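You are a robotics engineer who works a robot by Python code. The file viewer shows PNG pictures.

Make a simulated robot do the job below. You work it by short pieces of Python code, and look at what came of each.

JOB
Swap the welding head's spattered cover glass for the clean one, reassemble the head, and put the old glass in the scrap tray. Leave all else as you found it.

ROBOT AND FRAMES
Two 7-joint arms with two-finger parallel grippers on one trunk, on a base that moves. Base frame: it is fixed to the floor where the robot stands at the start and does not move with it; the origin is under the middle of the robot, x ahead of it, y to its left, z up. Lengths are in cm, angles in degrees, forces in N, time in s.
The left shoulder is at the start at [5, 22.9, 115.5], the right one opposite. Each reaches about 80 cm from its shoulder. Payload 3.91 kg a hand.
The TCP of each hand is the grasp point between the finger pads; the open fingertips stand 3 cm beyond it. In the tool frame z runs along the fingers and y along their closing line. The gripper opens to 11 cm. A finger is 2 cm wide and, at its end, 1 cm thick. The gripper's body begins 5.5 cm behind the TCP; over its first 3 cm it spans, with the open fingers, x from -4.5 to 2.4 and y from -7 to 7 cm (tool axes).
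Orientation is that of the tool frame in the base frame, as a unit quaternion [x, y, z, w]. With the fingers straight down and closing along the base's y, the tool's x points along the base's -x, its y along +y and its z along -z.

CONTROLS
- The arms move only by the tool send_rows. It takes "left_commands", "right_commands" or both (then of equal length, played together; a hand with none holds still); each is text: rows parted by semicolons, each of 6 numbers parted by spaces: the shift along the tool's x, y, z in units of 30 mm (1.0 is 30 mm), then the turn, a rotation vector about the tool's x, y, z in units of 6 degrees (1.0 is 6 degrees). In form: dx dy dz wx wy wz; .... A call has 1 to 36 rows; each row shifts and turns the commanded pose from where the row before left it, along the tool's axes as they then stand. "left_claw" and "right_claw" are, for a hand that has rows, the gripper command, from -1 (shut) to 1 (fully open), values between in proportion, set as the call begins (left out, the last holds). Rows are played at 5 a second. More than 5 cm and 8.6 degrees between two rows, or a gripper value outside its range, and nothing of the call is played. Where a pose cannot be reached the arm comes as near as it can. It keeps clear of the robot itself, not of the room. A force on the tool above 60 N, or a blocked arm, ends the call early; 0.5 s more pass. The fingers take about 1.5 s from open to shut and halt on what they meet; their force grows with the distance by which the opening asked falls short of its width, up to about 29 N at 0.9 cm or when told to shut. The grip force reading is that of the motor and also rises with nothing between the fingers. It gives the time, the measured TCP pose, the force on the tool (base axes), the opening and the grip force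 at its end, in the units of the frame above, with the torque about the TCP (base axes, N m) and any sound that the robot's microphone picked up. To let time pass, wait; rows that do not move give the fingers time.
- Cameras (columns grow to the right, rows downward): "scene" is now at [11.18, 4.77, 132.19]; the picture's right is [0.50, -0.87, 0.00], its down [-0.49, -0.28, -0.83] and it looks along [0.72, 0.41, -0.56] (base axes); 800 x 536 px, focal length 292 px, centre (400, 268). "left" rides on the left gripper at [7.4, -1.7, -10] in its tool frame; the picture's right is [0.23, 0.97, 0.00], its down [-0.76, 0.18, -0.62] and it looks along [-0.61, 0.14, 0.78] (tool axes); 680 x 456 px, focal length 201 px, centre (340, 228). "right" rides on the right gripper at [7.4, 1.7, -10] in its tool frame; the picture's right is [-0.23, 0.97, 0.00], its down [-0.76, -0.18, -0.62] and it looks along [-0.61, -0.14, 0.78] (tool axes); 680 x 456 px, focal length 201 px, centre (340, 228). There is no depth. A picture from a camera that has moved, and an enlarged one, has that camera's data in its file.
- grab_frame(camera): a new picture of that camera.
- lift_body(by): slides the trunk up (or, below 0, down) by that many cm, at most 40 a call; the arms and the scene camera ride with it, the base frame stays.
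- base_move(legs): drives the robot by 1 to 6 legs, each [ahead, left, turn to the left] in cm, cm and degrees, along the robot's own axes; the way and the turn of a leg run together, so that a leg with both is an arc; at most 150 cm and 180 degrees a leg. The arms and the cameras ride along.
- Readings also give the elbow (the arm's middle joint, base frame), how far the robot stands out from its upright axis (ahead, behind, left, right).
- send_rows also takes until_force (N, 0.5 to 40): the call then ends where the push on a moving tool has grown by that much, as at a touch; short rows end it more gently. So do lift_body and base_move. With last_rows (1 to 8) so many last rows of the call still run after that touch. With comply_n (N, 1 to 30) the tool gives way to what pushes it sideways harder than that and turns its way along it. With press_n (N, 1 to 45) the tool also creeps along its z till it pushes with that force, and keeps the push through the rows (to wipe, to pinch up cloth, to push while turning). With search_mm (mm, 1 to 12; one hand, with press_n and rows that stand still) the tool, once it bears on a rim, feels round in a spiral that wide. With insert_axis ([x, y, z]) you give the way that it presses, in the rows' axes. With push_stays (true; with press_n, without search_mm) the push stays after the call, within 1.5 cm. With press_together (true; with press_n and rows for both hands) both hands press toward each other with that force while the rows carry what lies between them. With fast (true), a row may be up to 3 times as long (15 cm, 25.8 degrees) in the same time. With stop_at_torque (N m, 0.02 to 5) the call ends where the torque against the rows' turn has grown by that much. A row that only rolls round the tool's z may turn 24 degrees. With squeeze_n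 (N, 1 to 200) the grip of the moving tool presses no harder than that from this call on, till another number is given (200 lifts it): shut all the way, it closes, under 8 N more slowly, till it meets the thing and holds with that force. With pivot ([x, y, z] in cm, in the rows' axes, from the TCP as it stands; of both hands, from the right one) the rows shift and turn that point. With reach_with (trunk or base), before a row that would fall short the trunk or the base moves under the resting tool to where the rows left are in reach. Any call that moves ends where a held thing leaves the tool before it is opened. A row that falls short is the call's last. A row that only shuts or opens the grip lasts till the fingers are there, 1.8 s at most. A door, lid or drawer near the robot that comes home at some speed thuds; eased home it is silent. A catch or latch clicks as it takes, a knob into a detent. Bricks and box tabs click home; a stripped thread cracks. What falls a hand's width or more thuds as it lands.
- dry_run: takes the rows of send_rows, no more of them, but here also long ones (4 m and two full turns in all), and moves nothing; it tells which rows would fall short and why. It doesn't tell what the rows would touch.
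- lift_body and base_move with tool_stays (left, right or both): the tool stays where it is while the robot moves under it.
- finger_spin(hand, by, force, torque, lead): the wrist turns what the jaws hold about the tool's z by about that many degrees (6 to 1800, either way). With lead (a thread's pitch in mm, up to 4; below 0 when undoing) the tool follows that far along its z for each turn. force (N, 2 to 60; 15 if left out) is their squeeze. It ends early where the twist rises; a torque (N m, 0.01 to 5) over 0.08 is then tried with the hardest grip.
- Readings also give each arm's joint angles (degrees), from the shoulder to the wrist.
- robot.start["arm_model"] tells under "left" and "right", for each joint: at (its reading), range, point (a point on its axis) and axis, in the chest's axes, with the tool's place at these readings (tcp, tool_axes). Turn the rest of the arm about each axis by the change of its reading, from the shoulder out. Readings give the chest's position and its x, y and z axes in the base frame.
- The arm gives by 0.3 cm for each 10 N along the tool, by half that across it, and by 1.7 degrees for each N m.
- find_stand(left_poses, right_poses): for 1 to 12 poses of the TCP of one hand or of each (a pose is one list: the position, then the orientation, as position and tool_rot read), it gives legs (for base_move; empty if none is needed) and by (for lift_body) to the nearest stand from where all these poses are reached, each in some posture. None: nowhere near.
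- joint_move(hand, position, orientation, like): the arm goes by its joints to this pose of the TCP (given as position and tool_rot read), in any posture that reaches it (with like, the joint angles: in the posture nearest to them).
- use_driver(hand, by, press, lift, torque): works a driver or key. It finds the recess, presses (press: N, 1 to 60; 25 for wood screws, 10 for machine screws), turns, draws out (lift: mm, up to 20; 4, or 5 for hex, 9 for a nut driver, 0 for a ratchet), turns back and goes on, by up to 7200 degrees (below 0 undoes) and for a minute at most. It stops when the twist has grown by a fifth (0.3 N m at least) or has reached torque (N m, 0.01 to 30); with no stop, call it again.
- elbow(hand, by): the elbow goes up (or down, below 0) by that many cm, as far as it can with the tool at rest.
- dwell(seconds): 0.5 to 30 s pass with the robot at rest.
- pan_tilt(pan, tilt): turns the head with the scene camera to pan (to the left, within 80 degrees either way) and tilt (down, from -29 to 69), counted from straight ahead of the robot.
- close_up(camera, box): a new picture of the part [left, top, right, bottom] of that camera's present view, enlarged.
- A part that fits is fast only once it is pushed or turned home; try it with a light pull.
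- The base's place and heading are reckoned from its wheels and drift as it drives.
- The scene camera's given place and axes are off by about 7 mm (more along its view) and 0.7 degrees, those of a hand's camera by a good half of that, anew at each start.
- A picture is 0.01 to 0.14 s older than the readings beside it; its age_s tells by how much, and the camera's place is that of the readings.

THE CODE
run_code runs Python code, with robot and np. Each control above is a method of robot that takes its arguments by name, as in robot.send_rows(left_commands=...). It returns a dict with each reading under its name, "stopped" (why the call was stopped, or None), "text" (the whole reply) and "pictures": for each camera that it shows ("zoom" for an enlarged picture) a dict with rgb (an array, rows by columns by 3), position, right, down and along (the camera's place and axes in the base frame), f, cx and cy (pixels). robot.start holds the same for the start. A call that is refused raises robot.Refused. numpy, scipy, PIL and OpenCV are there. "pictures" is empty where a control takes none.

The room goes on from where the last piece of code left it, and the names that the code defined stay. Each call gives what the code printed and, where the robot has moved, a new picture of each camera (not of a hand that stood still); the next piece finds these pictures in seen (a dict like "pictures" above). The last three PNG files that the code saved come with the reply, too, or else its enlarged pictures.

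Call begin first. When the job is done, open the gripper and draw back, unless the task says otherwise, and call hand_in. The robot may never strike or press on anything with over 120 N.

Request:
begin()

```text
The code runs in /workdir/runs/start0.
time: 0.0
left_position: [30.66, 36.71, 120.69]
left_tool_rot: [0.0, 1.0, -0.001, 0.001]
left_contact_force: [1.2, 0.7, -0.3]
left_wrist_torque: [0.0, 0.0, -0.01]
left_opening: 11.02
left_grasp_force: 0.0
left_joint angles: [10.6, 123.4, 15.6, 111.2, 131.2, -100.0, 26.7]
left_elbow: [3.97, 48.53, 132.78]
right_position: [41.72, 0.04, 112.82]
right_tool_rot: [0.0, 1.0, 0.0, 0.0]
right_contact_force: [0.6, -0.1, -0.2]
right_wrist_torque: [0.0, 0.0, 0.01]
right_opening: 11.01
right_grasp_force: 0.0
right_joint angles: [101.6, 12.4, -74.3, 89.3, -78.3, 108.0, -99.6]
right_elbow: [34.85, -27.94, 122.21]
trunk travel left (down, up): [-37.5, 12.8]
robot x, y, heading: [-0.08, 0.08, -0.0]
stands out: [46.1, 29.5, 55.8, 33.9]
chest position: [-0.04, -0.01, 115.52]
chest axes: [[1.0, 0.0, 0.0], [0.0, 1.0, 0.0], [0.0, 0.0, 1.0]]
head pan, tilt: [30.1, 34.1]
at 0 s; pictures: scene, right, left
```

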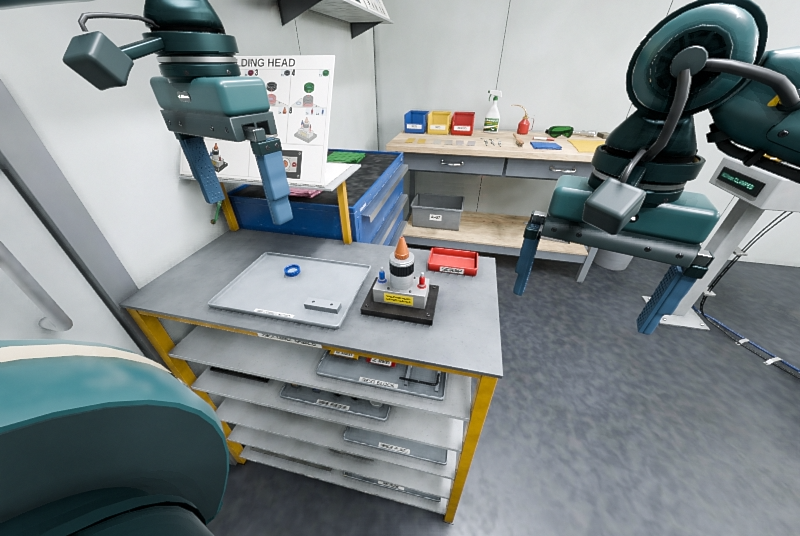

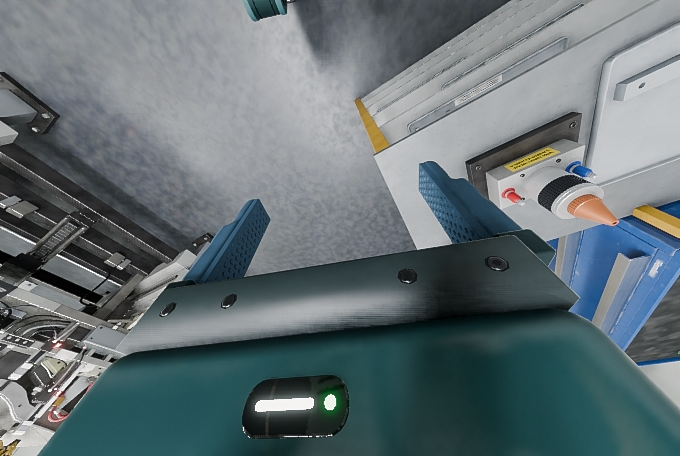

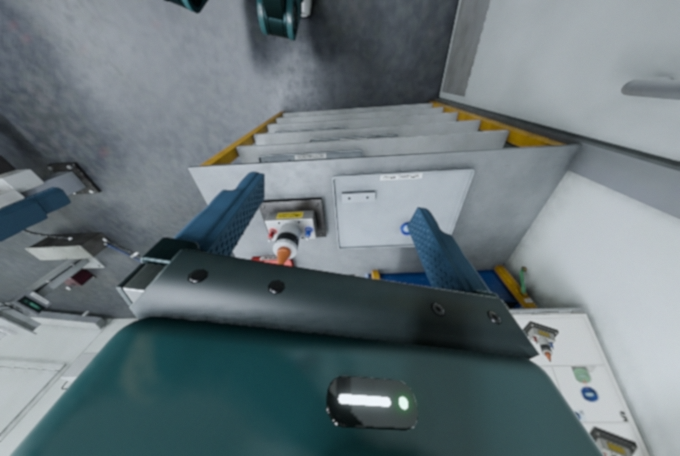

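```python
from PIL import Image
import json
def save(p,name):
    Image.fromarray(p['rgb']).save(name)
r=robot.close_up(camera='scene',box=[330,215,500,335]); print(r['text']); save(r['pictures']['zoom'],'a.png')
r=robot.close_up(camera='scene',box=[170,45,360,200]); save(r['pictures']['zoom'],'b.png')
r=robot.close_up(camera='scene',box=[200,240,380,350]); save(r['pictures']['zoom'],'c.png')
print({k:v for k,v in robot.start.items() if k not in('pictures',)})
```

```text
4.47 times; it has an f, cx and cy of its own
{'stopped': None, 'text': 'time: 0.0\nleft_position: [30.66, 36.71, 120.69]\nleft_tool_rot: [0.0, 1.0, -0.001, 0.001]\nleft_contact_force: [1.2, 0.7, -0.3]\nleft_wrist_torque: [0.0, 0.0, -0.01]\nleft_opening: 11.02\nleft_grasp_force: 0.0\nleft_joint angles: [10.6, 123.4, 15.6, 111.2, 131.2, -100.0, 26.7]\nleft_elbow: [3.97, 48.53, 132.78]\nright_position: [41.72, 0.04, 112.82]\nright_tool_rot: [0.0, 1.0, 0.0, 0.0]\nright_contact_force: [0.6, -0.1, -0.2]\nright_wrist_torque: [0.0, 0.0, 0.01]\nright_opening: 11.01\nright_grasp_force: 0.0\nright_joint angles: [101.6, 12.4, -74.3, 89.3, -78.3, 108.0, -99.6]\nright_elbow: [34.85, -27.94, 122.21]\ntrunk travel left (down, up): [-37.5, 12.8]\nrobot x, y, heading: [-0.08, 0.08, -0.0]\nstands out: [46.1, 29.5, 55.8, 33.9]\nchest position: [-0.04, -0.01, 115.52]\nchest axes: [[1.0, 0.0, 0.0], [0.0, 1.0, 0.0], [0.0, 0.0, 1.0]]\nhead pan, tilt: [30.1, 34.1]', 'time': 0.0, 'left_position': [30.66, 36.71, 120.69], 'left_tool_rot': [0.0, 1.0, -0.001, 0.001], 'left_contact_force': [1.2, 0.7, -0.3], 'left_wrist_torque': [0.0, 0.0, -0.01], 'left_opening': 11.02, 'left_grasp_force': 0.0, 'left_joint angles': [10.6, 123.4, 15.6, 111.2, 131.2, -100.0, 26.7], 'left_elbow': [3.97, 48.53, 132.78], 'right_position': [41.72, 0.04, 112.82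], 'right_tool_rot': [0.0, 1.0, 0.0, 0.0], 'right_contact_force': [0.6, -0.1, -0.2], 'right_wrist_torque': [0.0, 0.0, 0.01], 'right_opening': 11.01, 'right_grasp_force': 0.0, 'right_joint angles': [101.6, 12.4, -74.3, 89.3, -78.3, 108.0, -99.6], 'right_elbow': [34.85, -27.94, 122.21], 'trunk travel left (down, up)': [-37.5, 12.8], 'robot x, y, heading': [-0.08, 0.08, -0.0], 'stands out': [46.1, 29.5, 55.8, 33.9], 'chest position': [-0.04, -0.01, 115.52], 'chest axes': [[1.0, 0.0, 0.0], [0.0, 1.0, 0.0], [0.0, 0.0, 1.0]], 'head pan, tilt': [30.1, 34.1], 'arm_model': {'left': {'at': [10.62, 123.42, 15.58, 111.25, 131.19, -100.0, 26.65], 'range': [[-66.0, 170.0], [-23.0, 147.0], [-147.0, 147.0], [2.0, 144.0], [-164.0, 164.0], [-115.0, 115.0], [-172.0, 172.0]], 'point': [[5.0, 16.46, 0.0], [5.0, 22.9, 0.0], [4.06, 30.66, 5.03], [3.66, 48.48, 17.58], [12.58, 45.7, 20.55], [30.55, 36.72, 24.12], [30.56, 36.72, 18.62]], 'axis': [[0.0, -1.0, 0.0], [0.9829, 0.0, 0.1843], [0.1015, -0.8347, -0.5413], [0.4123, 0.5305, -0.7407], [-0.8806, 0.4404, -0.1748], [-0.4472, -0.8944, -0.0004], [-0.0012, 0.0001, 1.0]], 'slides': [False, False, False, False, False, False, False], 'tcp': [30.57, 36.71, 5.12], 'tool_axes': [[-1.0, -0.0016, -0.0012], [-0.0016, 1.0, -0.0001], [0.0012, -0.0001, -1.0]]}, 'right': {'at': [101.63, 12.39, -74.34, 89.33, -78.27, 107.99, -99.63], 'range': [[-66.0, 170.0], [-23.0, 147.0], [-147.0, 147.0], [2.0, 144.0], [-164.0, 164.0], [-115.0, 115.0], [-172.0, 172.0]], 'point': [[5.0, -16.46, 0.0], [5.0, -22.9, 0.0], [13.9, -24.9, 1.83], [34.95, -27.67, 6.71], [38.39, -19.12, 10.06], [41.64, 0.01, 16.35], [41.64, 0.01, 10.85]], 'axis': [[0.0, -1.0, 0.0], [0.2015, 0.0, -0.9795], [0.9567, -0.2146, 0.1968], [-0.2508, -0.2637, 0.9314], [0.1592, 0.9379, 0.3084], [-0.9859, 0.1673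, 0.0001], [-0.0001, -0.0004, -1.0]], 'slides': [False, False, False, False, False, False, False], 'tcp': [41.63, 0.01, -2.65], 'tool_axes': [[-1.0, 0.0, 0.0001], [0.0, 1.0, -0.0004], [-0.0001, -0.0004, -1.0]]}}}
at 0 s; pictures: a.png, b.png, c.png
```

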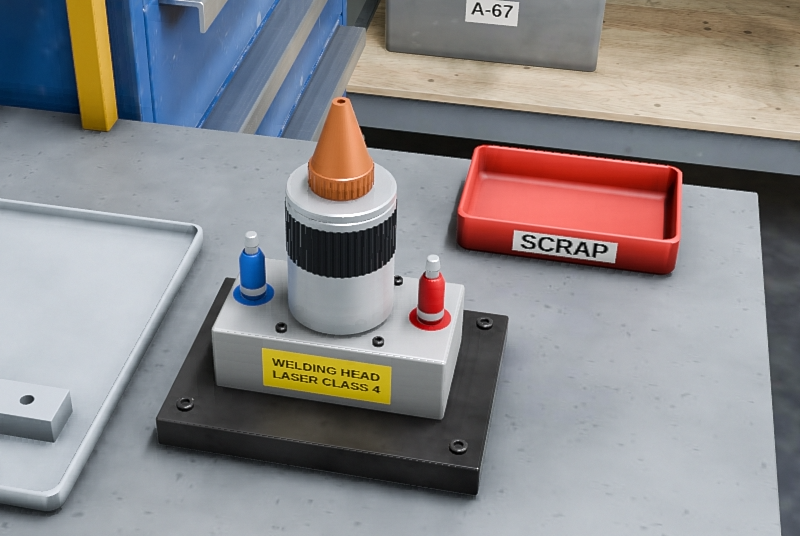

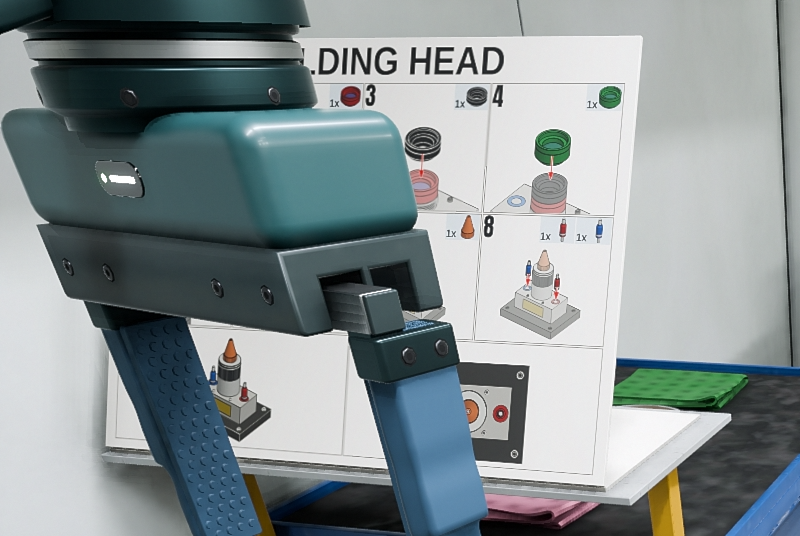

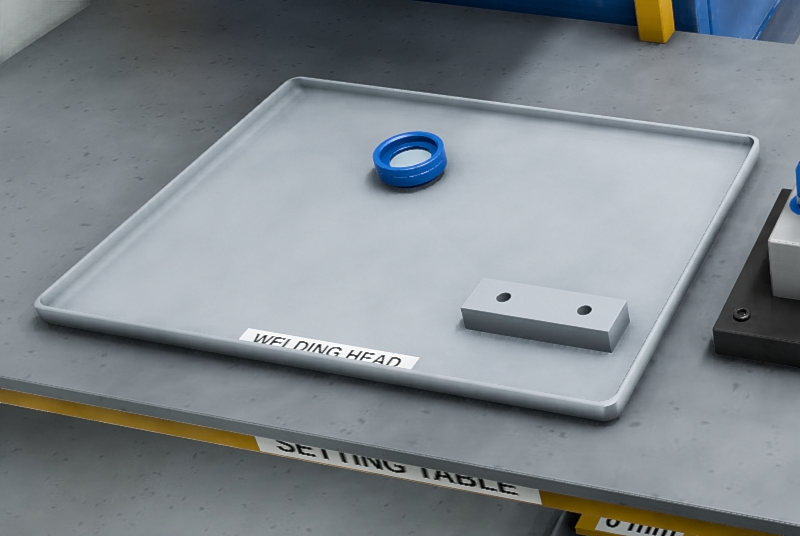

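```python
from scipy.spatial.transform import Rotation as Rot
import cv2
np.set_printoptions(precision=2,suppress=True)
def ray(p,u,v):
    d=np.array(p['along'])+np.array(p['right'])*(u-p['cx'])/p['f']+np.array(p['down'])*(v-p['cy'])/p['f']
    return np.array(p['position'],float),d/np.linalg.norm(d)
def onz(p,u,v,z):
    o,d=ray(p,u,v); return o+d*(z-o[2])/d[2]
def tri(obs):
    A=np.zeros((3,3));b=np.zeros(3);rs=[ray(*o) for o in obs]
    for o,d in rs:
        M=np.eye(3)-np.outer(d,d);A+=M;b+=M@o
    x=np.linalg.solve(A,b)
    return x,[round(float(np.linalg.norm(np.cross(x-o,d))),2) for o,d in rs]
def proj(p,X):
    d=np.array(X,float)-np.array(p['position']);z=d@np.array(p['along'])
    return np.array([p['cx']+p['f']*(d@np.array(p['right']))/z,p['cy']+p['f']*(d@np.array(p['down']))/z])
P0=robot.start['pictures']
print({k:(v if k!='rgb' else 0) for k,v in P0['scene'].items()})
s,R_,L_=P0['scene'],P0['right'],P0['left']
print('nozzle tip',tri([(s,402,237),(R_,616,221),(L_,281,262)]))
print('table corner',tri([(s,503,376),(R_,374,154),(L_,189,167)]))
print('table corner L',tri([(s,121,305),(L_,578,145)]))
print('blue ring',tri([(s,292,269),(L_,407,228)]))
print('board', tri([(s,217,152),(L_,545,345)]))
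```

```text
{'position': array([ 11.18,   4.77, 132.19]), 'right': array([ 0.5 , -0.87,  0.  ]), 'down': array([-0.49, -0.28, -0.83]), 'along': array([ 0.72,  0.41, -0.56]), 'f': 292.5, 'cx': 400.0, 'cy': 268.0, 'age_s': 0.031, 'rgb': 0}
nozzle tip (array([ 55.58,  30.31, 103.98]), [0.81, 0.28, 0.57])
table corner (array([48.1 ,  5.15, 86.31]), [0.66, 0.72, 0.4])
table corner L (array([23.65, 87.2 , 86.41]), [0.4, 0.4])
blue ring (array([50.26, 58.89, 90.58]), [0.0, 0.0])
board (array([ 52.41,  79.14, 115.83]), [0.27, 0.27])
at 0 s; pictures: none, as the robot has not moved
```

```python
ST={}
def upd(r):
    for k,v in r.items():
        if k not in('pictures','text'): ST[k]=v
    return r
upd(robot.start)
def pose(h): return np.array(ST[h+'_position'],float),Rot.from_quat(ST[h+'_tool_rot'])
def rows_to(p0,R0,p1,R1,step=2.5,astep=6,n=None):
    rv=(R0.inv()*R1).as_rotvec()
    if n is None: n=max(1,int(np.ceil(np.linalg.norm(p1-p0)/step)),int(np.ceil(np.degrees(np.linalg.norm(rv))/astep)))
    rows=[];R=R0
    for i in range(n):
        d=R.inv().apply((p1-p0)/n)/3.0
        w=np.degrees(rv/n)/6
        rows.append(list(d)+list(w)); R=R*Rot.from_rotvec(rv/n)
    return rows
def fmt(rows): return '; '.join(' '.join('%.5f'%x for x in r) for r in rows)
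def brief(r,h):
    print(h,'pos',r[h+'_position'],'q',r[h+'_tool_rot'],'F',r[h+'_contact_force'],'T',r[h+'_wrist_torque'],'open',r[h+'_opening'],'grip',r[h+'_grasp_force'],'stop',r['stopped'],'t',r['time'])
    extra=[l for l in r['text'].split('\n') if not any(l.startswith(k) for k in('time','left_','right_','trunk tr','robot x','stands out','chest','head pan'))]
    if extra: print('   ',extra)
def send(h,rows,claw=None,quiet=False,**kw):
    a={h+'_commands':fmt(rows)}
    if claw is not None: a[h+'_claw']=claw
    r=upd(robot.send_rows(**a,**kw))
    if not quiet: brief(r,h)
    return r
def go(h,p=None,R=None,claw=None,step=2.5,astep=6,quiet=False,hold=0,**kw):
    p0,R0=pose(h)
    p=p0 if p is None else np.array(p,float); R=R0 if R is None else R
    rows=rows_to(p0,R0,p,R,step,astep)+[[0]*6]*hold
    while rows:
        r=send(h,rows[:36],claw,quiet or len(rows)>36,**kw); rows=rows[36:]
        if r['stopped']:
            if rows: brief(r,h)
            break
    return r
def dry(h,p,R):
    p0,R0=pose(h)
    r=robot.dry_run(**{h+'_commands':fmt(rows_to(p0,R0,np.array(p,float),R,5,8)[:36])}); print(r['text'])
DOWN=Rot.from_quat([0,1,0,0])
def down(yaw): return Rot.from_euler('z',yaw,degrees=True)*DOWN
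def zoom(cam,box,name=None):
    p=robot.close_up(camera=cam,box=[int(round(b)) for b in box])['pictures']['zoom']
    if name: save(p,name)
    return p
dry('left',[17,46,103],DOWN)
r=go('left',[17,46,103],DOWN)
print(r['text'])
b=zoom('scene',[170,45,360,200],'b.png')
```

```text
every row is in reach
left pos [16.84, 46.05, 102.78] q [0.001, 1.0, -0.001, 0.002] F [-0.1, -1.4, 0.3] T [-0.02, 0.04, -0.02] open 11.02 grip 0.1 stop None t 2.5
    ["left joints allow a turn about the tool's z of: [180.0, -170.0]"]
time: 2.5
left_position: [16.84, 46.05, 102.78]
left_tool_rot: [0.001, 1.0, -0.001, 0.002]
left_contact_force: [-0.1, -1.4, 0.3]
left_wrist_torque: [-0.02, 0.04, -0.02]
left_opening: 11.02
left_grasp_force: 0.1
left_joint angles: [61.9, 135.6, -62.8, 135.7, 108.6, -80.3, 3.4]
left_elbow: [-12.97, 45.47, 126.54]
right_position: [41.72, 0.03, 112.83]
right_tool_rot: [0.0, 1.0, 0.0, 0.0]
right_contact_force: [-0.8, -0.1, 0.3]
right_wrist_torque: [0.0, 0.03, 0.01]
right_opening: 11.01
right_grasp_force: 0.1
right_joint angles: [101.6, 12.4, -74.4, 89.4, -78.3, 107.9, -99.6]
right_elbow: [34.85, -27.94, 122.21]
left joints allow a turn about the tool's z of: [180.0, -170.0]
trunk travel left (down, up): [-37.5, 12.8]
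robot x, y, heading: [-0.08, 0.08, -0.0]
stands out: [46.1, 29.5, 53.0, 33.9]
chest position: [0.04, 0.02, 115.56]
chest axes: [[1.0, 0.0, 0.0], [0.0, 1.0, 0.0], [0.0, 0.0, 1.0]]
head pan, tilt: [30.1, 34.1]
at 2 s; pictures: scene, left, b.png
```

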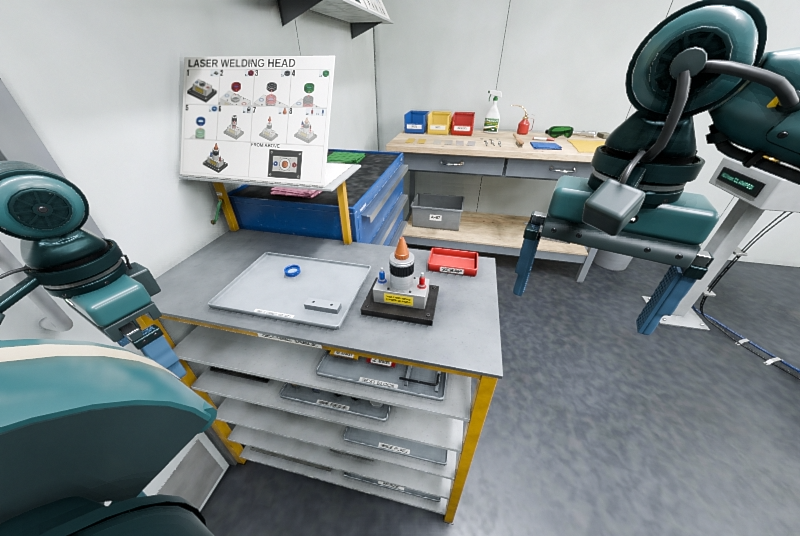

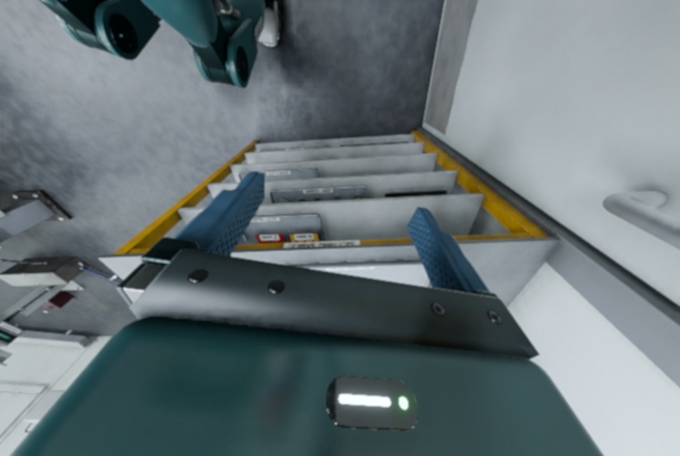

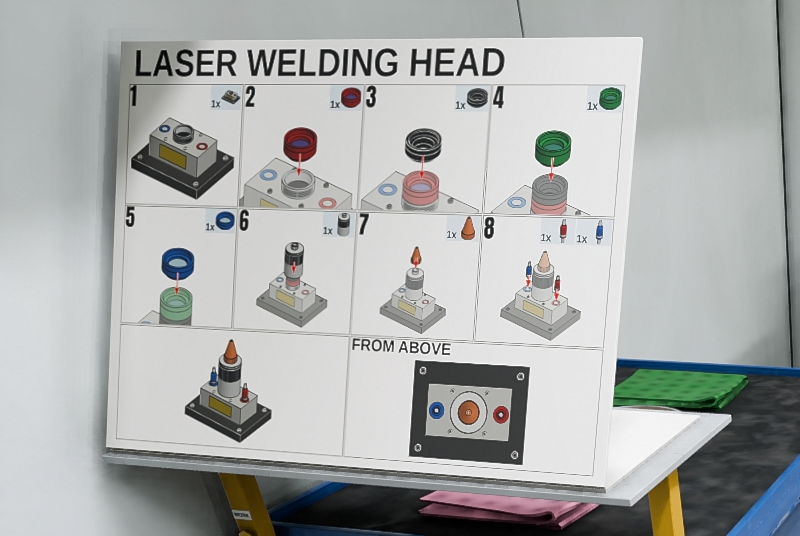

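```python
def zoomup(cam,box,name,scale=1.0):
    p=zoom(cam,box); im=Image.fromarray(p['rgb']); 
    if scale!=1: im=im.resize((int(im.width*scale),int(im.height*scale)),Image.LANCZOS)
    im.save(name); return p
zoomup('scene',[180,62,262,117],'a.png',1.5)
zoomup('scene',[252,62,334,117],'b.png',1.5)
zoomup('scene',[180,100,300,180],'c.png',1.5)
```

```text
at 2 s; pictures: a.png, b.png, c.png
```

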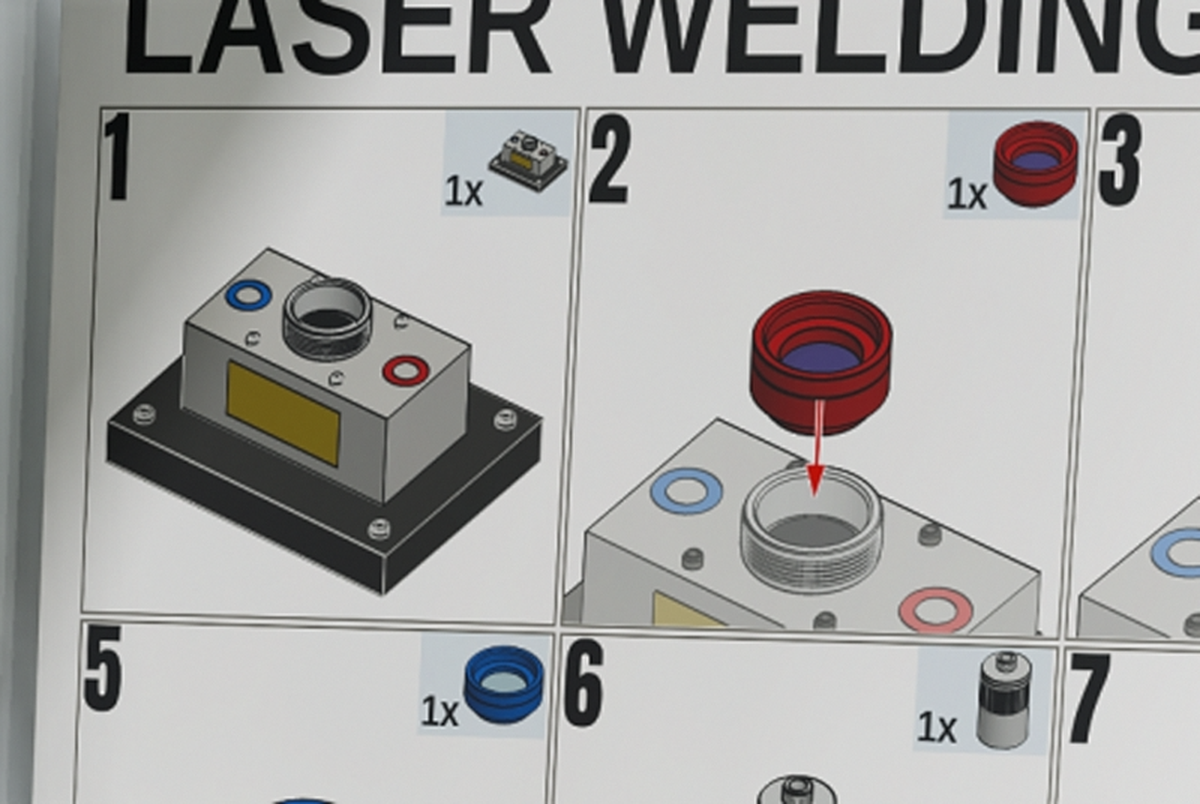

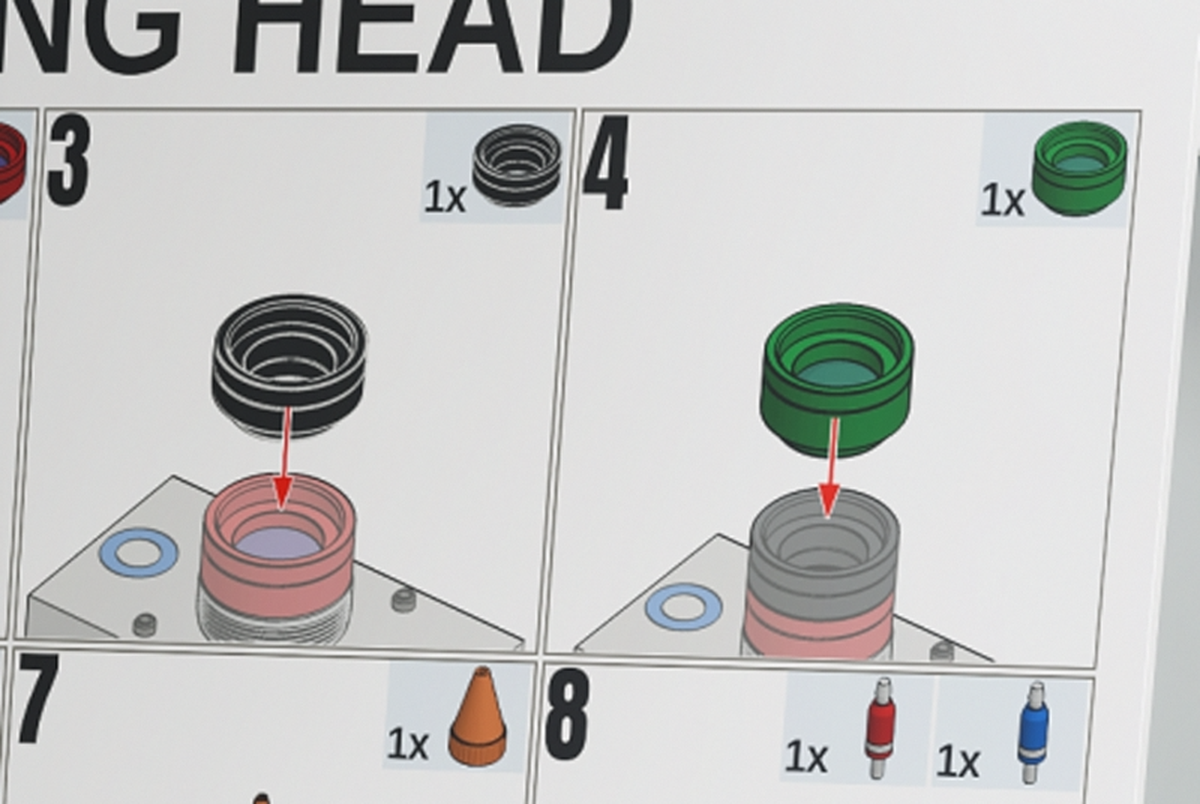

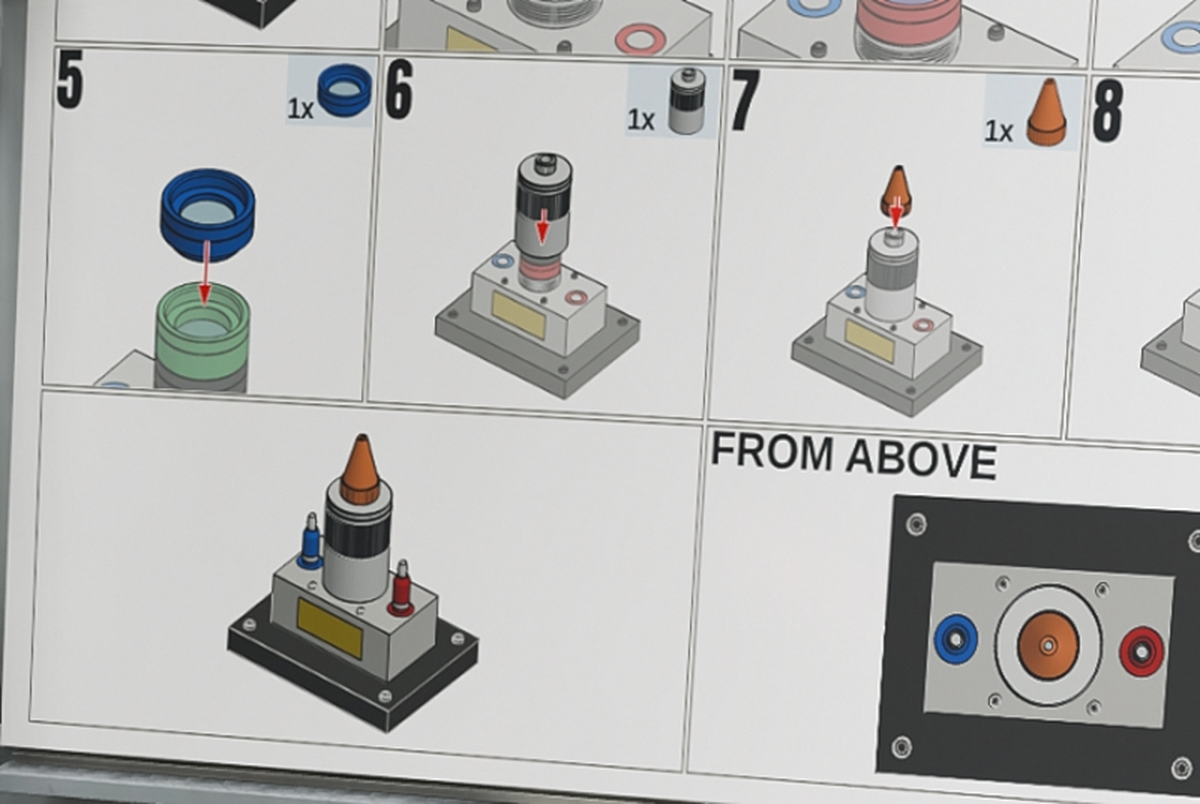

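```python
dry('right',[20,-30,112],DOWN)
dry('right',[22,-38,112],DOWN)
r=go('right',[22,-36,112],DOWN)
print(r['text'])
zoomup('left',[200,0,360,110],'a.png')
```

```text
every row is in reach
right hand would fall short: row 8, 9 (row 8: joint 6 at its end (1 is at the shoulder); short by 0.8 cm and 0.0 degrees; another posture of the arm reaches the last pose; with reach_with the robot looks for a place from which the rows are in reach)
right pos [23.55, -32.94, 112.15] q [-0.001, 1.0, 0.0, 0.0] F [0.4, 0.0, 0.0] T [-0.02, -0.02, -0.01] open 11.01 grip 0.1 stop None t 6.1
    ['right hand out of reach, approached as far as the arm can: row 16 (row 16: joint 6 at its end (1 is at the shoulder); short by 1.1 cm and 0.0 degrees)', "right joints allow a turn about the tool's z of: [290.0, -40.0]"]
time: 6.1
left_position: [16.85, 46.03, 102.82]
left_tool_rot: [0.0, 1.0, -0.001, 0.001]
left_contact_force: [-0.5, -0.2, 0.2]
left_wrist_torque: [-0.03, 0.02, 0.03]
left_opening: 11.02
left_grasp_force: 0.1
left_joint angles: [61.8, 135.5, -62.7, 135.7, 108.6, -80.4, 3.5]
left_elbow: [-12.97, 45.7, 126.01]
right_position: [23.55, -32.94, 112.15]
right_tool_rot: [-0.001, 1.0, 0.0, 0.0]
right_contact_force: [0.4, 0.0, 0.0]
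right_wrist_torque: [-0.02, -0.02, -0.01]
right_opening: 11.01
right_grasp_force: 0.1
right_joint angles: [108.5, 88.8, -68.4, 136.8, -58.2, 115.8, -124.5]
right_elbow: [7.33, -53.85, 117.28]
right hand out of reach, approached as far as the arm can: row 16 (row 16: joint 6 at its end (1 is at the shoulder); short by 1.1 cm and 0.0 degrees)
right joints allow a turn about the tool's z of: [290.0, -40.0]
trunk travel left (down, up): [-37.5, 12.8]
robot x, y, heading: [-0.08, 0.08, -0.0]
stands out: [29.5, 29.5, 53.0, 60.1]
chest position: [0.04, 0.02, 115.57]
chest axes: [[1.0, 0.0, 0.0], [0.0, 1.0, 0.0], [0.0, 0.0, 1.0]]
head pan, tilt: [30.1, 34.1]
at 6 s; pictures: scene, right, a.png
```

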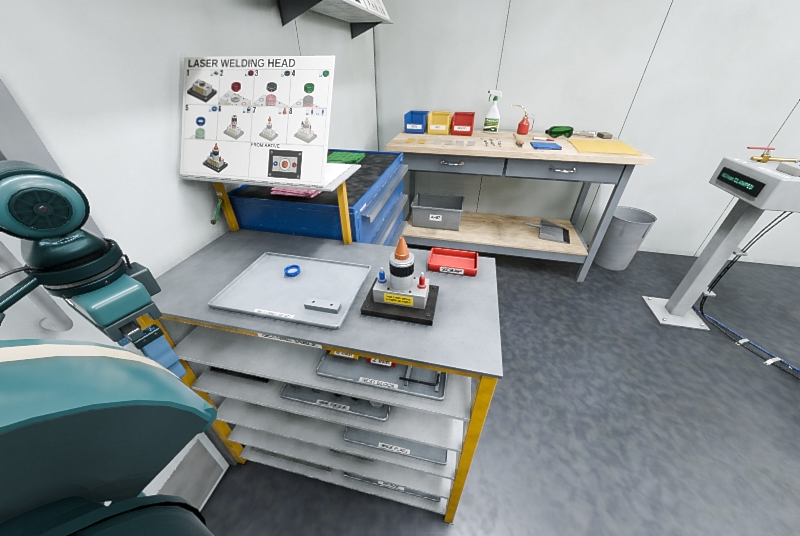

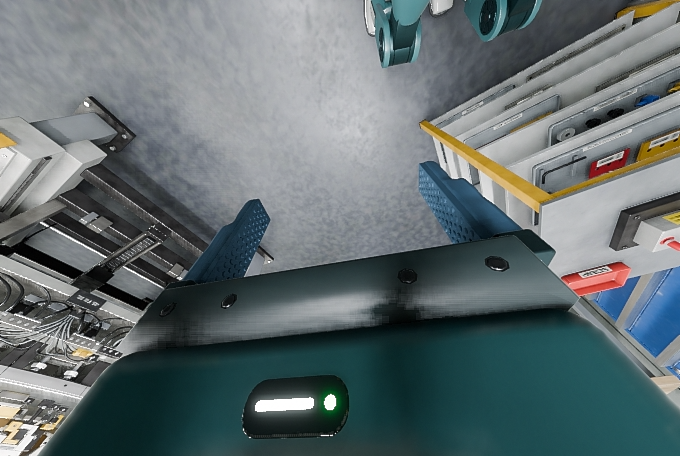

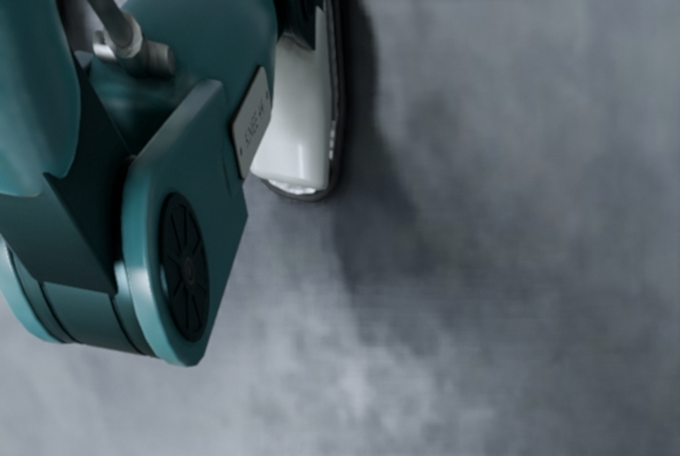

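```python
s=seen['scene']
a=onz(s,503,376,86.4);b=onz(s,121,305,86.4);c=onz(s,496,259,86.4)
print(a,b,c,np.degrees(np.arctan2(*(b-a)[[1,0]]))-90,np.degrees(np.arctan2(*(c-a)[[1,0]])))
go('right',[28,-28,112],DOWN)
r=upd(robot.base_move(legs=[[0,0,16.6],[12,7,0]]));print(r['text'])
r=upd(robot.pan_tilt(pan=12,tilt=45))
```

```text
[48.95  5.11 86.4 ] [23.36 87.78 86.4 ] [87.9  16.72 86.4 ] 17.192936542745827 16.60248504787777
right pos [27.88, -27.98, 111.93] q [0.0, 1.0, -0.001, 0.0] F [0.3, -0.5, -0.9] T [0.01, -0.01, 0.01] open 11.01 grip 0.1 stop None t 7.1
    ["right joints allow a turn about the tool's z of: [290.0, -60.0]"]
time: 9.6
left_position: [12.2, 59.05, 102.89]
left_tool_rot: [-0.147, 0.989, -0.001, -0.001]
left_contact_force: [0.2, -0.5, -0.2]
left_wrist_torque: [0.02, -0.01, 0.01]
left_opening: 11.02
left_grasp_force: 0.1
left_joint angles: [61.8, 135.5, -62.7, 135.7, 108.6, -80.4, 3.5]
left_elbow: [-16.22, 50.57, 126.16]
right_position: [44.4, -8.49, 111.93]
right_tool_rot: [-0.146, 0.989, 0.0, 0.0]
right_contact_force: [-0.7, 0.2, -0.4]
right_wrist_torque: [-0.03, 0.01, 0.0]
right_opening: 11.01
right_grasp_force: 0.1
right_joint angles: [105.5, 73.9, -70.2, 132.7, -61.8, 111.6, -115.0]
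right_elbow: [38.8, -35.49, 119.02]
trunk travel left (down, up): [-37.6, 12.7]
robot x, y, heading: [9.45, 9.96, 16.6]
stands out: [32.7, 29.5, 53.0, 58.6]
chest position: [9.41, 10.2, 115.47]
chest axes: [[0.9571, 0.2898, -0.0004], [-0.2898, 0.9571, -0.0003], [0.0003, 0.0005, 1.0]]
head pan, tilt: [30.1, 34.1]
at 11 s; pictures: scene, right, left
```

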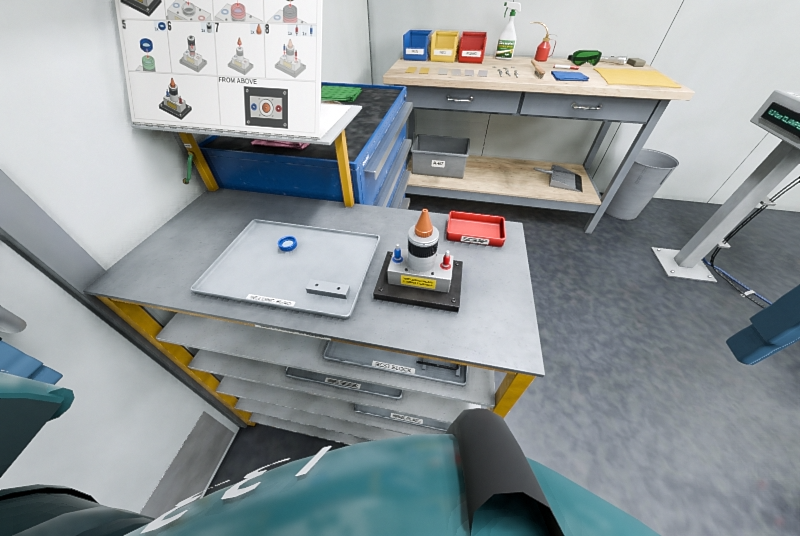

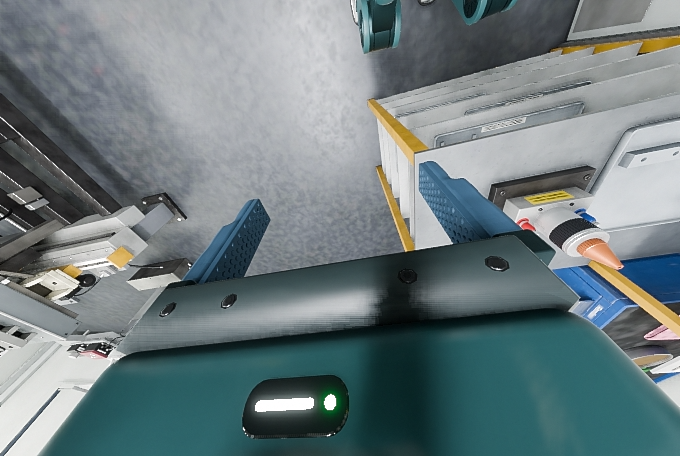

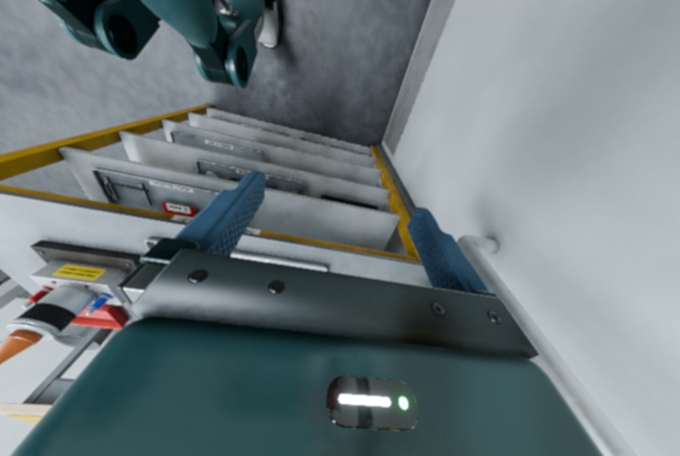

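```python
YAW=16.8
N=np.array([np.cos(np.radians(YAW)),np.sin(np.radians(YAW)),0]);Lv=np.array([-N[1],N[0],0]);Z=np.array([0,0,1.])
S1=zoom('scene',[345,200,510,318],'a.png')
S1t=zoom('scene',[240,215,374,305],'c.png')
H=np.array([55.6,30.3,0])
dry('right',H+[0,0,113]-4*Lv,down(YAW))
r=go('right',H+[0,0,113]-4*Lv,down(YAW))
R1f=r['pictures']['right']
c=proj(R1f,H+[0,0,96]);print(c)
R1=zoom('right',[c[0]-105,c[1]-70,c[0]+105,c[1]+70],'b.png')
```

```text
every row is in reach
right pos [56.73, 26.44, 112.83] q [-0.146, 0.989, -0.002, -0.001] F [0.2, -0.7, -0.2] T [0.01, 0.03, 0.0] open 11.01 grip 0.1 stop None t 14.3
    ["right joints allow a turn about the tool's z of: [310.0, -50.0]"]
Traceback (most recent call last):
  File "code7", line 9, in <module>
    R1f=r['pictures']['right']
        ~~~~~~~~~~~~~^^^^^^^^^
KeyError: 'right'
at 14 s; pictures: scene, right, a.png, c.png
```

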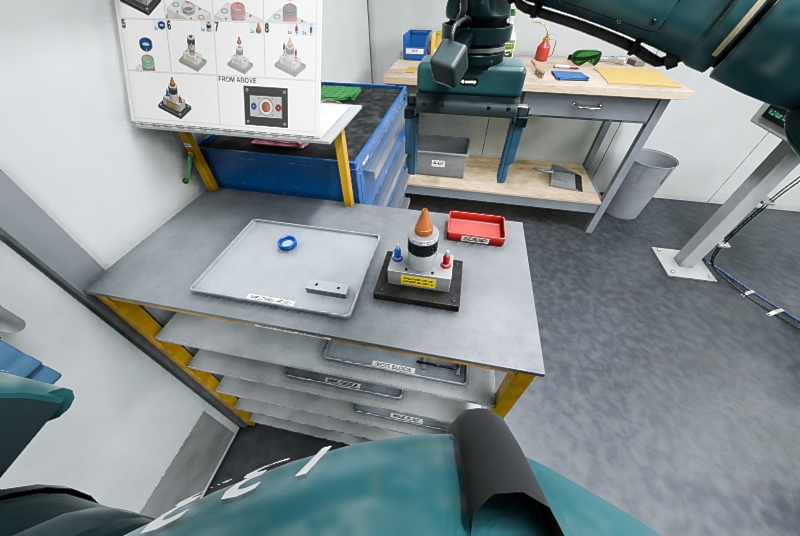

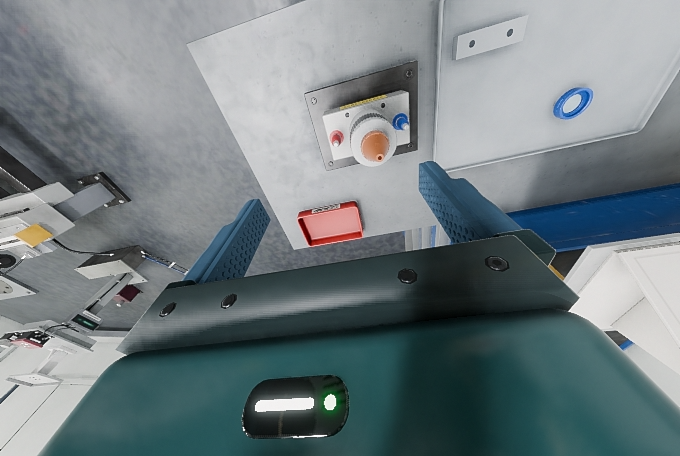

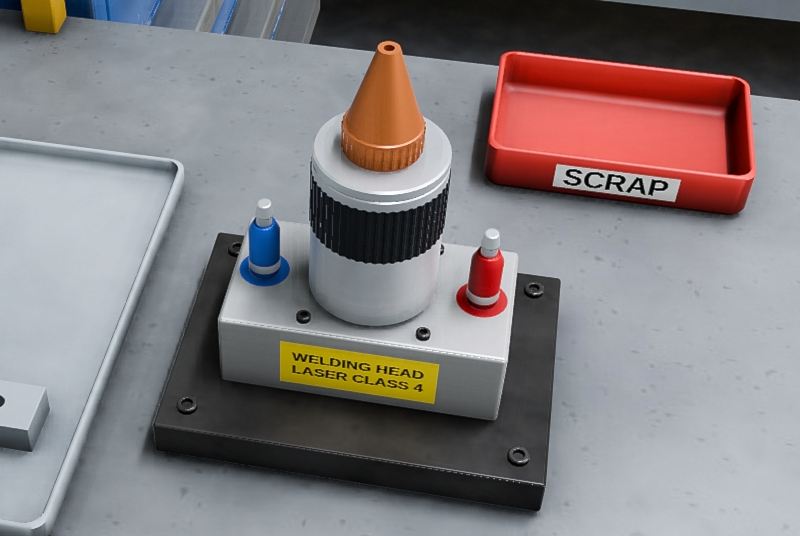

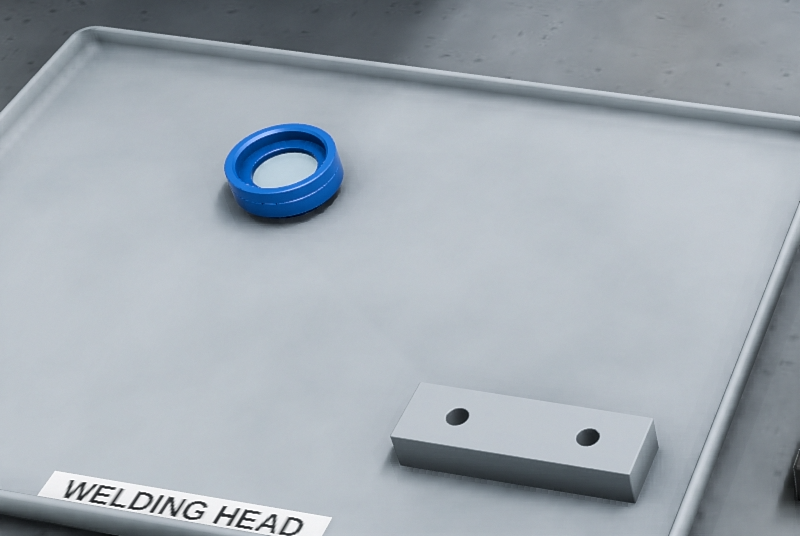

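```python
def grab(cam): return robot.grab_frame(camera=cam)['pictures'][cam]
def look(cam,X,w,name=None):
    f=grab(cam);c=proj(f,X);h=w*(456/680 if cam!='scene' else 536/800)
    W,Hh=(680,456) if cam!='scene' else (800,536)
    x0=np.clip(c[0]-w/2,0,W-w);y0=np.clip(c[1]-h/2,0,Hh-h)
    return zoom(cam,[x0,y0,x0+w,y0+h],name)
R1=look('right',H+[0,0,97],200,'a.png')
go('right',H+[0,0,113]-8*N-14*Lv,down(YAW))
R2=look('right',H+[0,0,97],200,'b.png')
go('right',H+[0,0,113]-8*N+4*Lv,down(YAW))
R3=look('right',H+[0,0,97],200,'c.png')
```

```text
right pos [51.9, 14.64, 113.02] q [-0.146, 0.989, -0.001, 0.0] F [-0.3, -0.9, 1.2] T [-0.02, -0.04, 0.02] open 11.01 grip 0.0 stop None t 16.0
    ["right joints allow a turn about the tool's z of: [310.0, -60.0]"]
right pos [46.74, 31.64, 113.11] q [-0.145, 0.989, -0.001, 0.0] F [-0.8, -0.7, 0.3] T [0.0, -0.01, 0.0] open 11.01 grip 0.1 stop None t 18.2
    ["right joints allow a turn about the tool's z of: [300.0, -70.0]"]
at 18 s; pictures: scene, right, a.png, b.png, c.png
```

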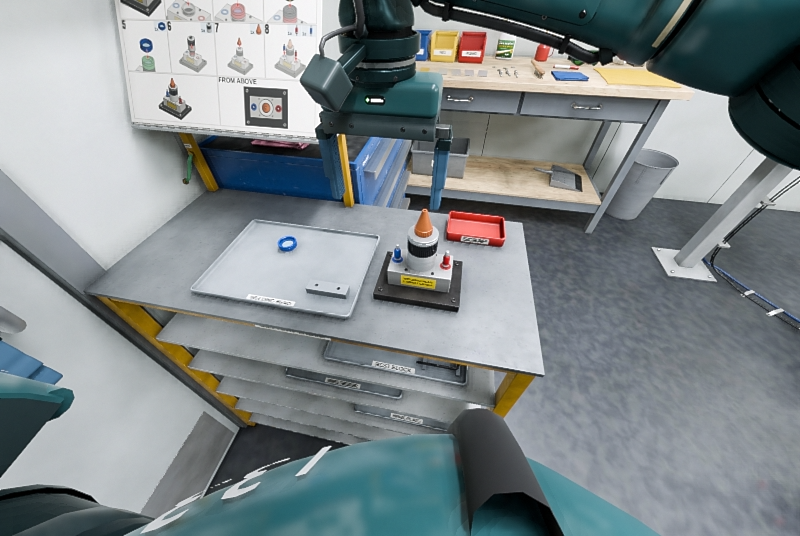

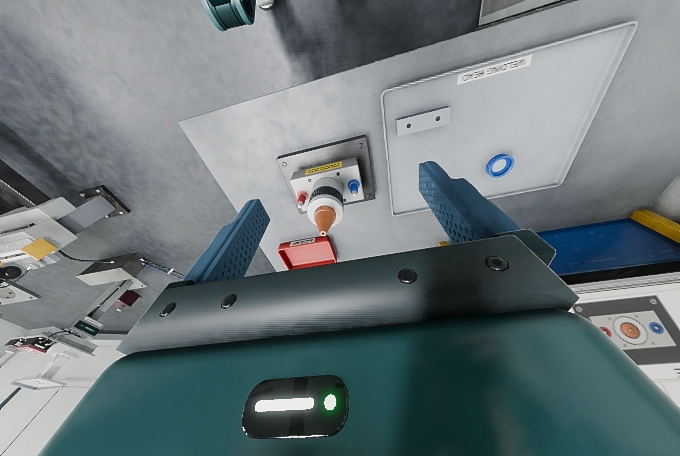

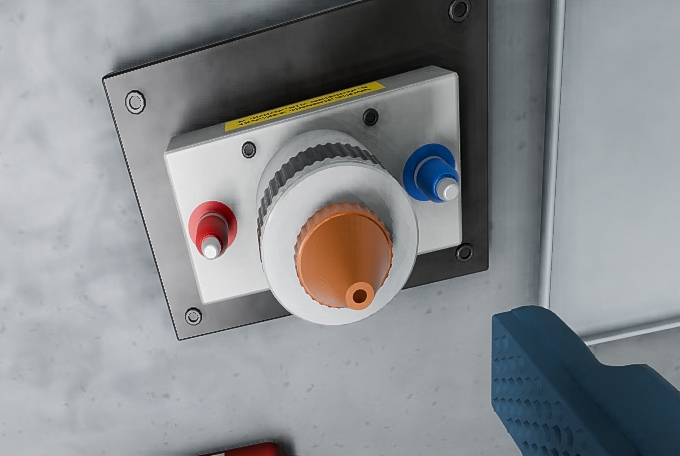

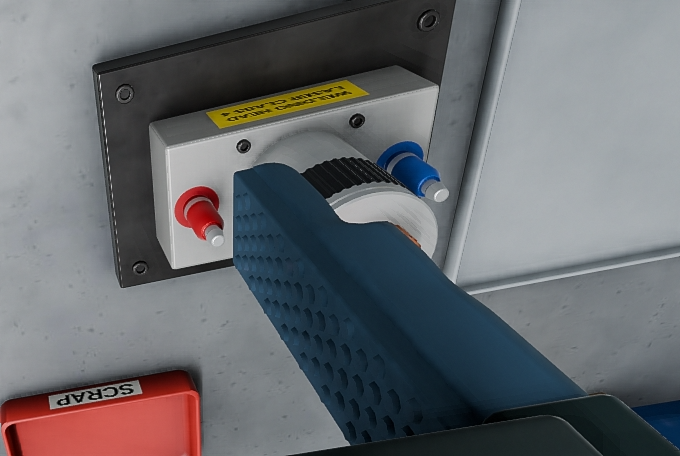

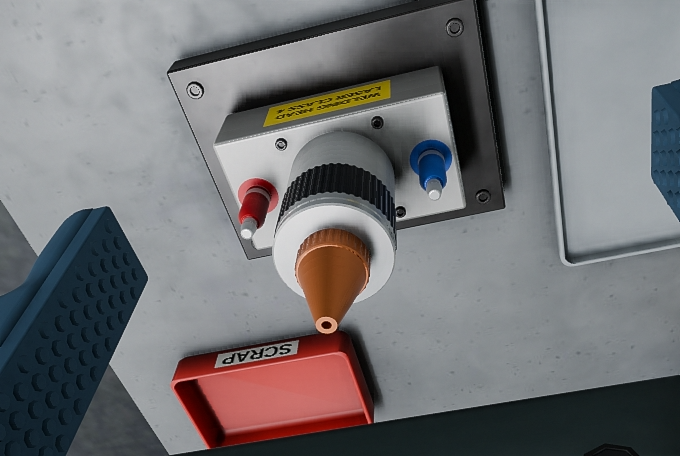

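```python
print(tri([(R1,359,296),(R3,326,325),(S1,389,47)]))
go('right',H+[0,0,112],down(YAW-90))
R4=look('right',H+[0,0,97],200,'a.png')
go('right',H+[0,0,112]+1*N,down(YAW-175))
R5=look('right',H+[0,0,97],200,'b.png')
```

```text
(array([ 55.12,  30.04, 104.87]), [0.3, 0.31, 0.28])
right pos [55.7, 30.46, 112.05] q [0.595, 0.804, 0.003, -0.001] F [0.1, -0.1, -0.3] T [0.0, -0.01, -0.02] open 11.01 grip 0.0 stop None t 21.7
    ["right joints allow a turn about the tool's z of: [210.0, -140.0]"]
right pos [56.57, 30.58, 112.16] q [0.982, 0.19, 0.0, -0.003] F [0.8, -0.3, 0.2] T [0.03, 0.0, 0.0] open 11.01 grip 0.0 stop None t 25.1
    ["right joints allow a turn about the tool's z of: [140.0, -220.0]"]
at 25 s; pictures: scene, right, a.png, b.png
```

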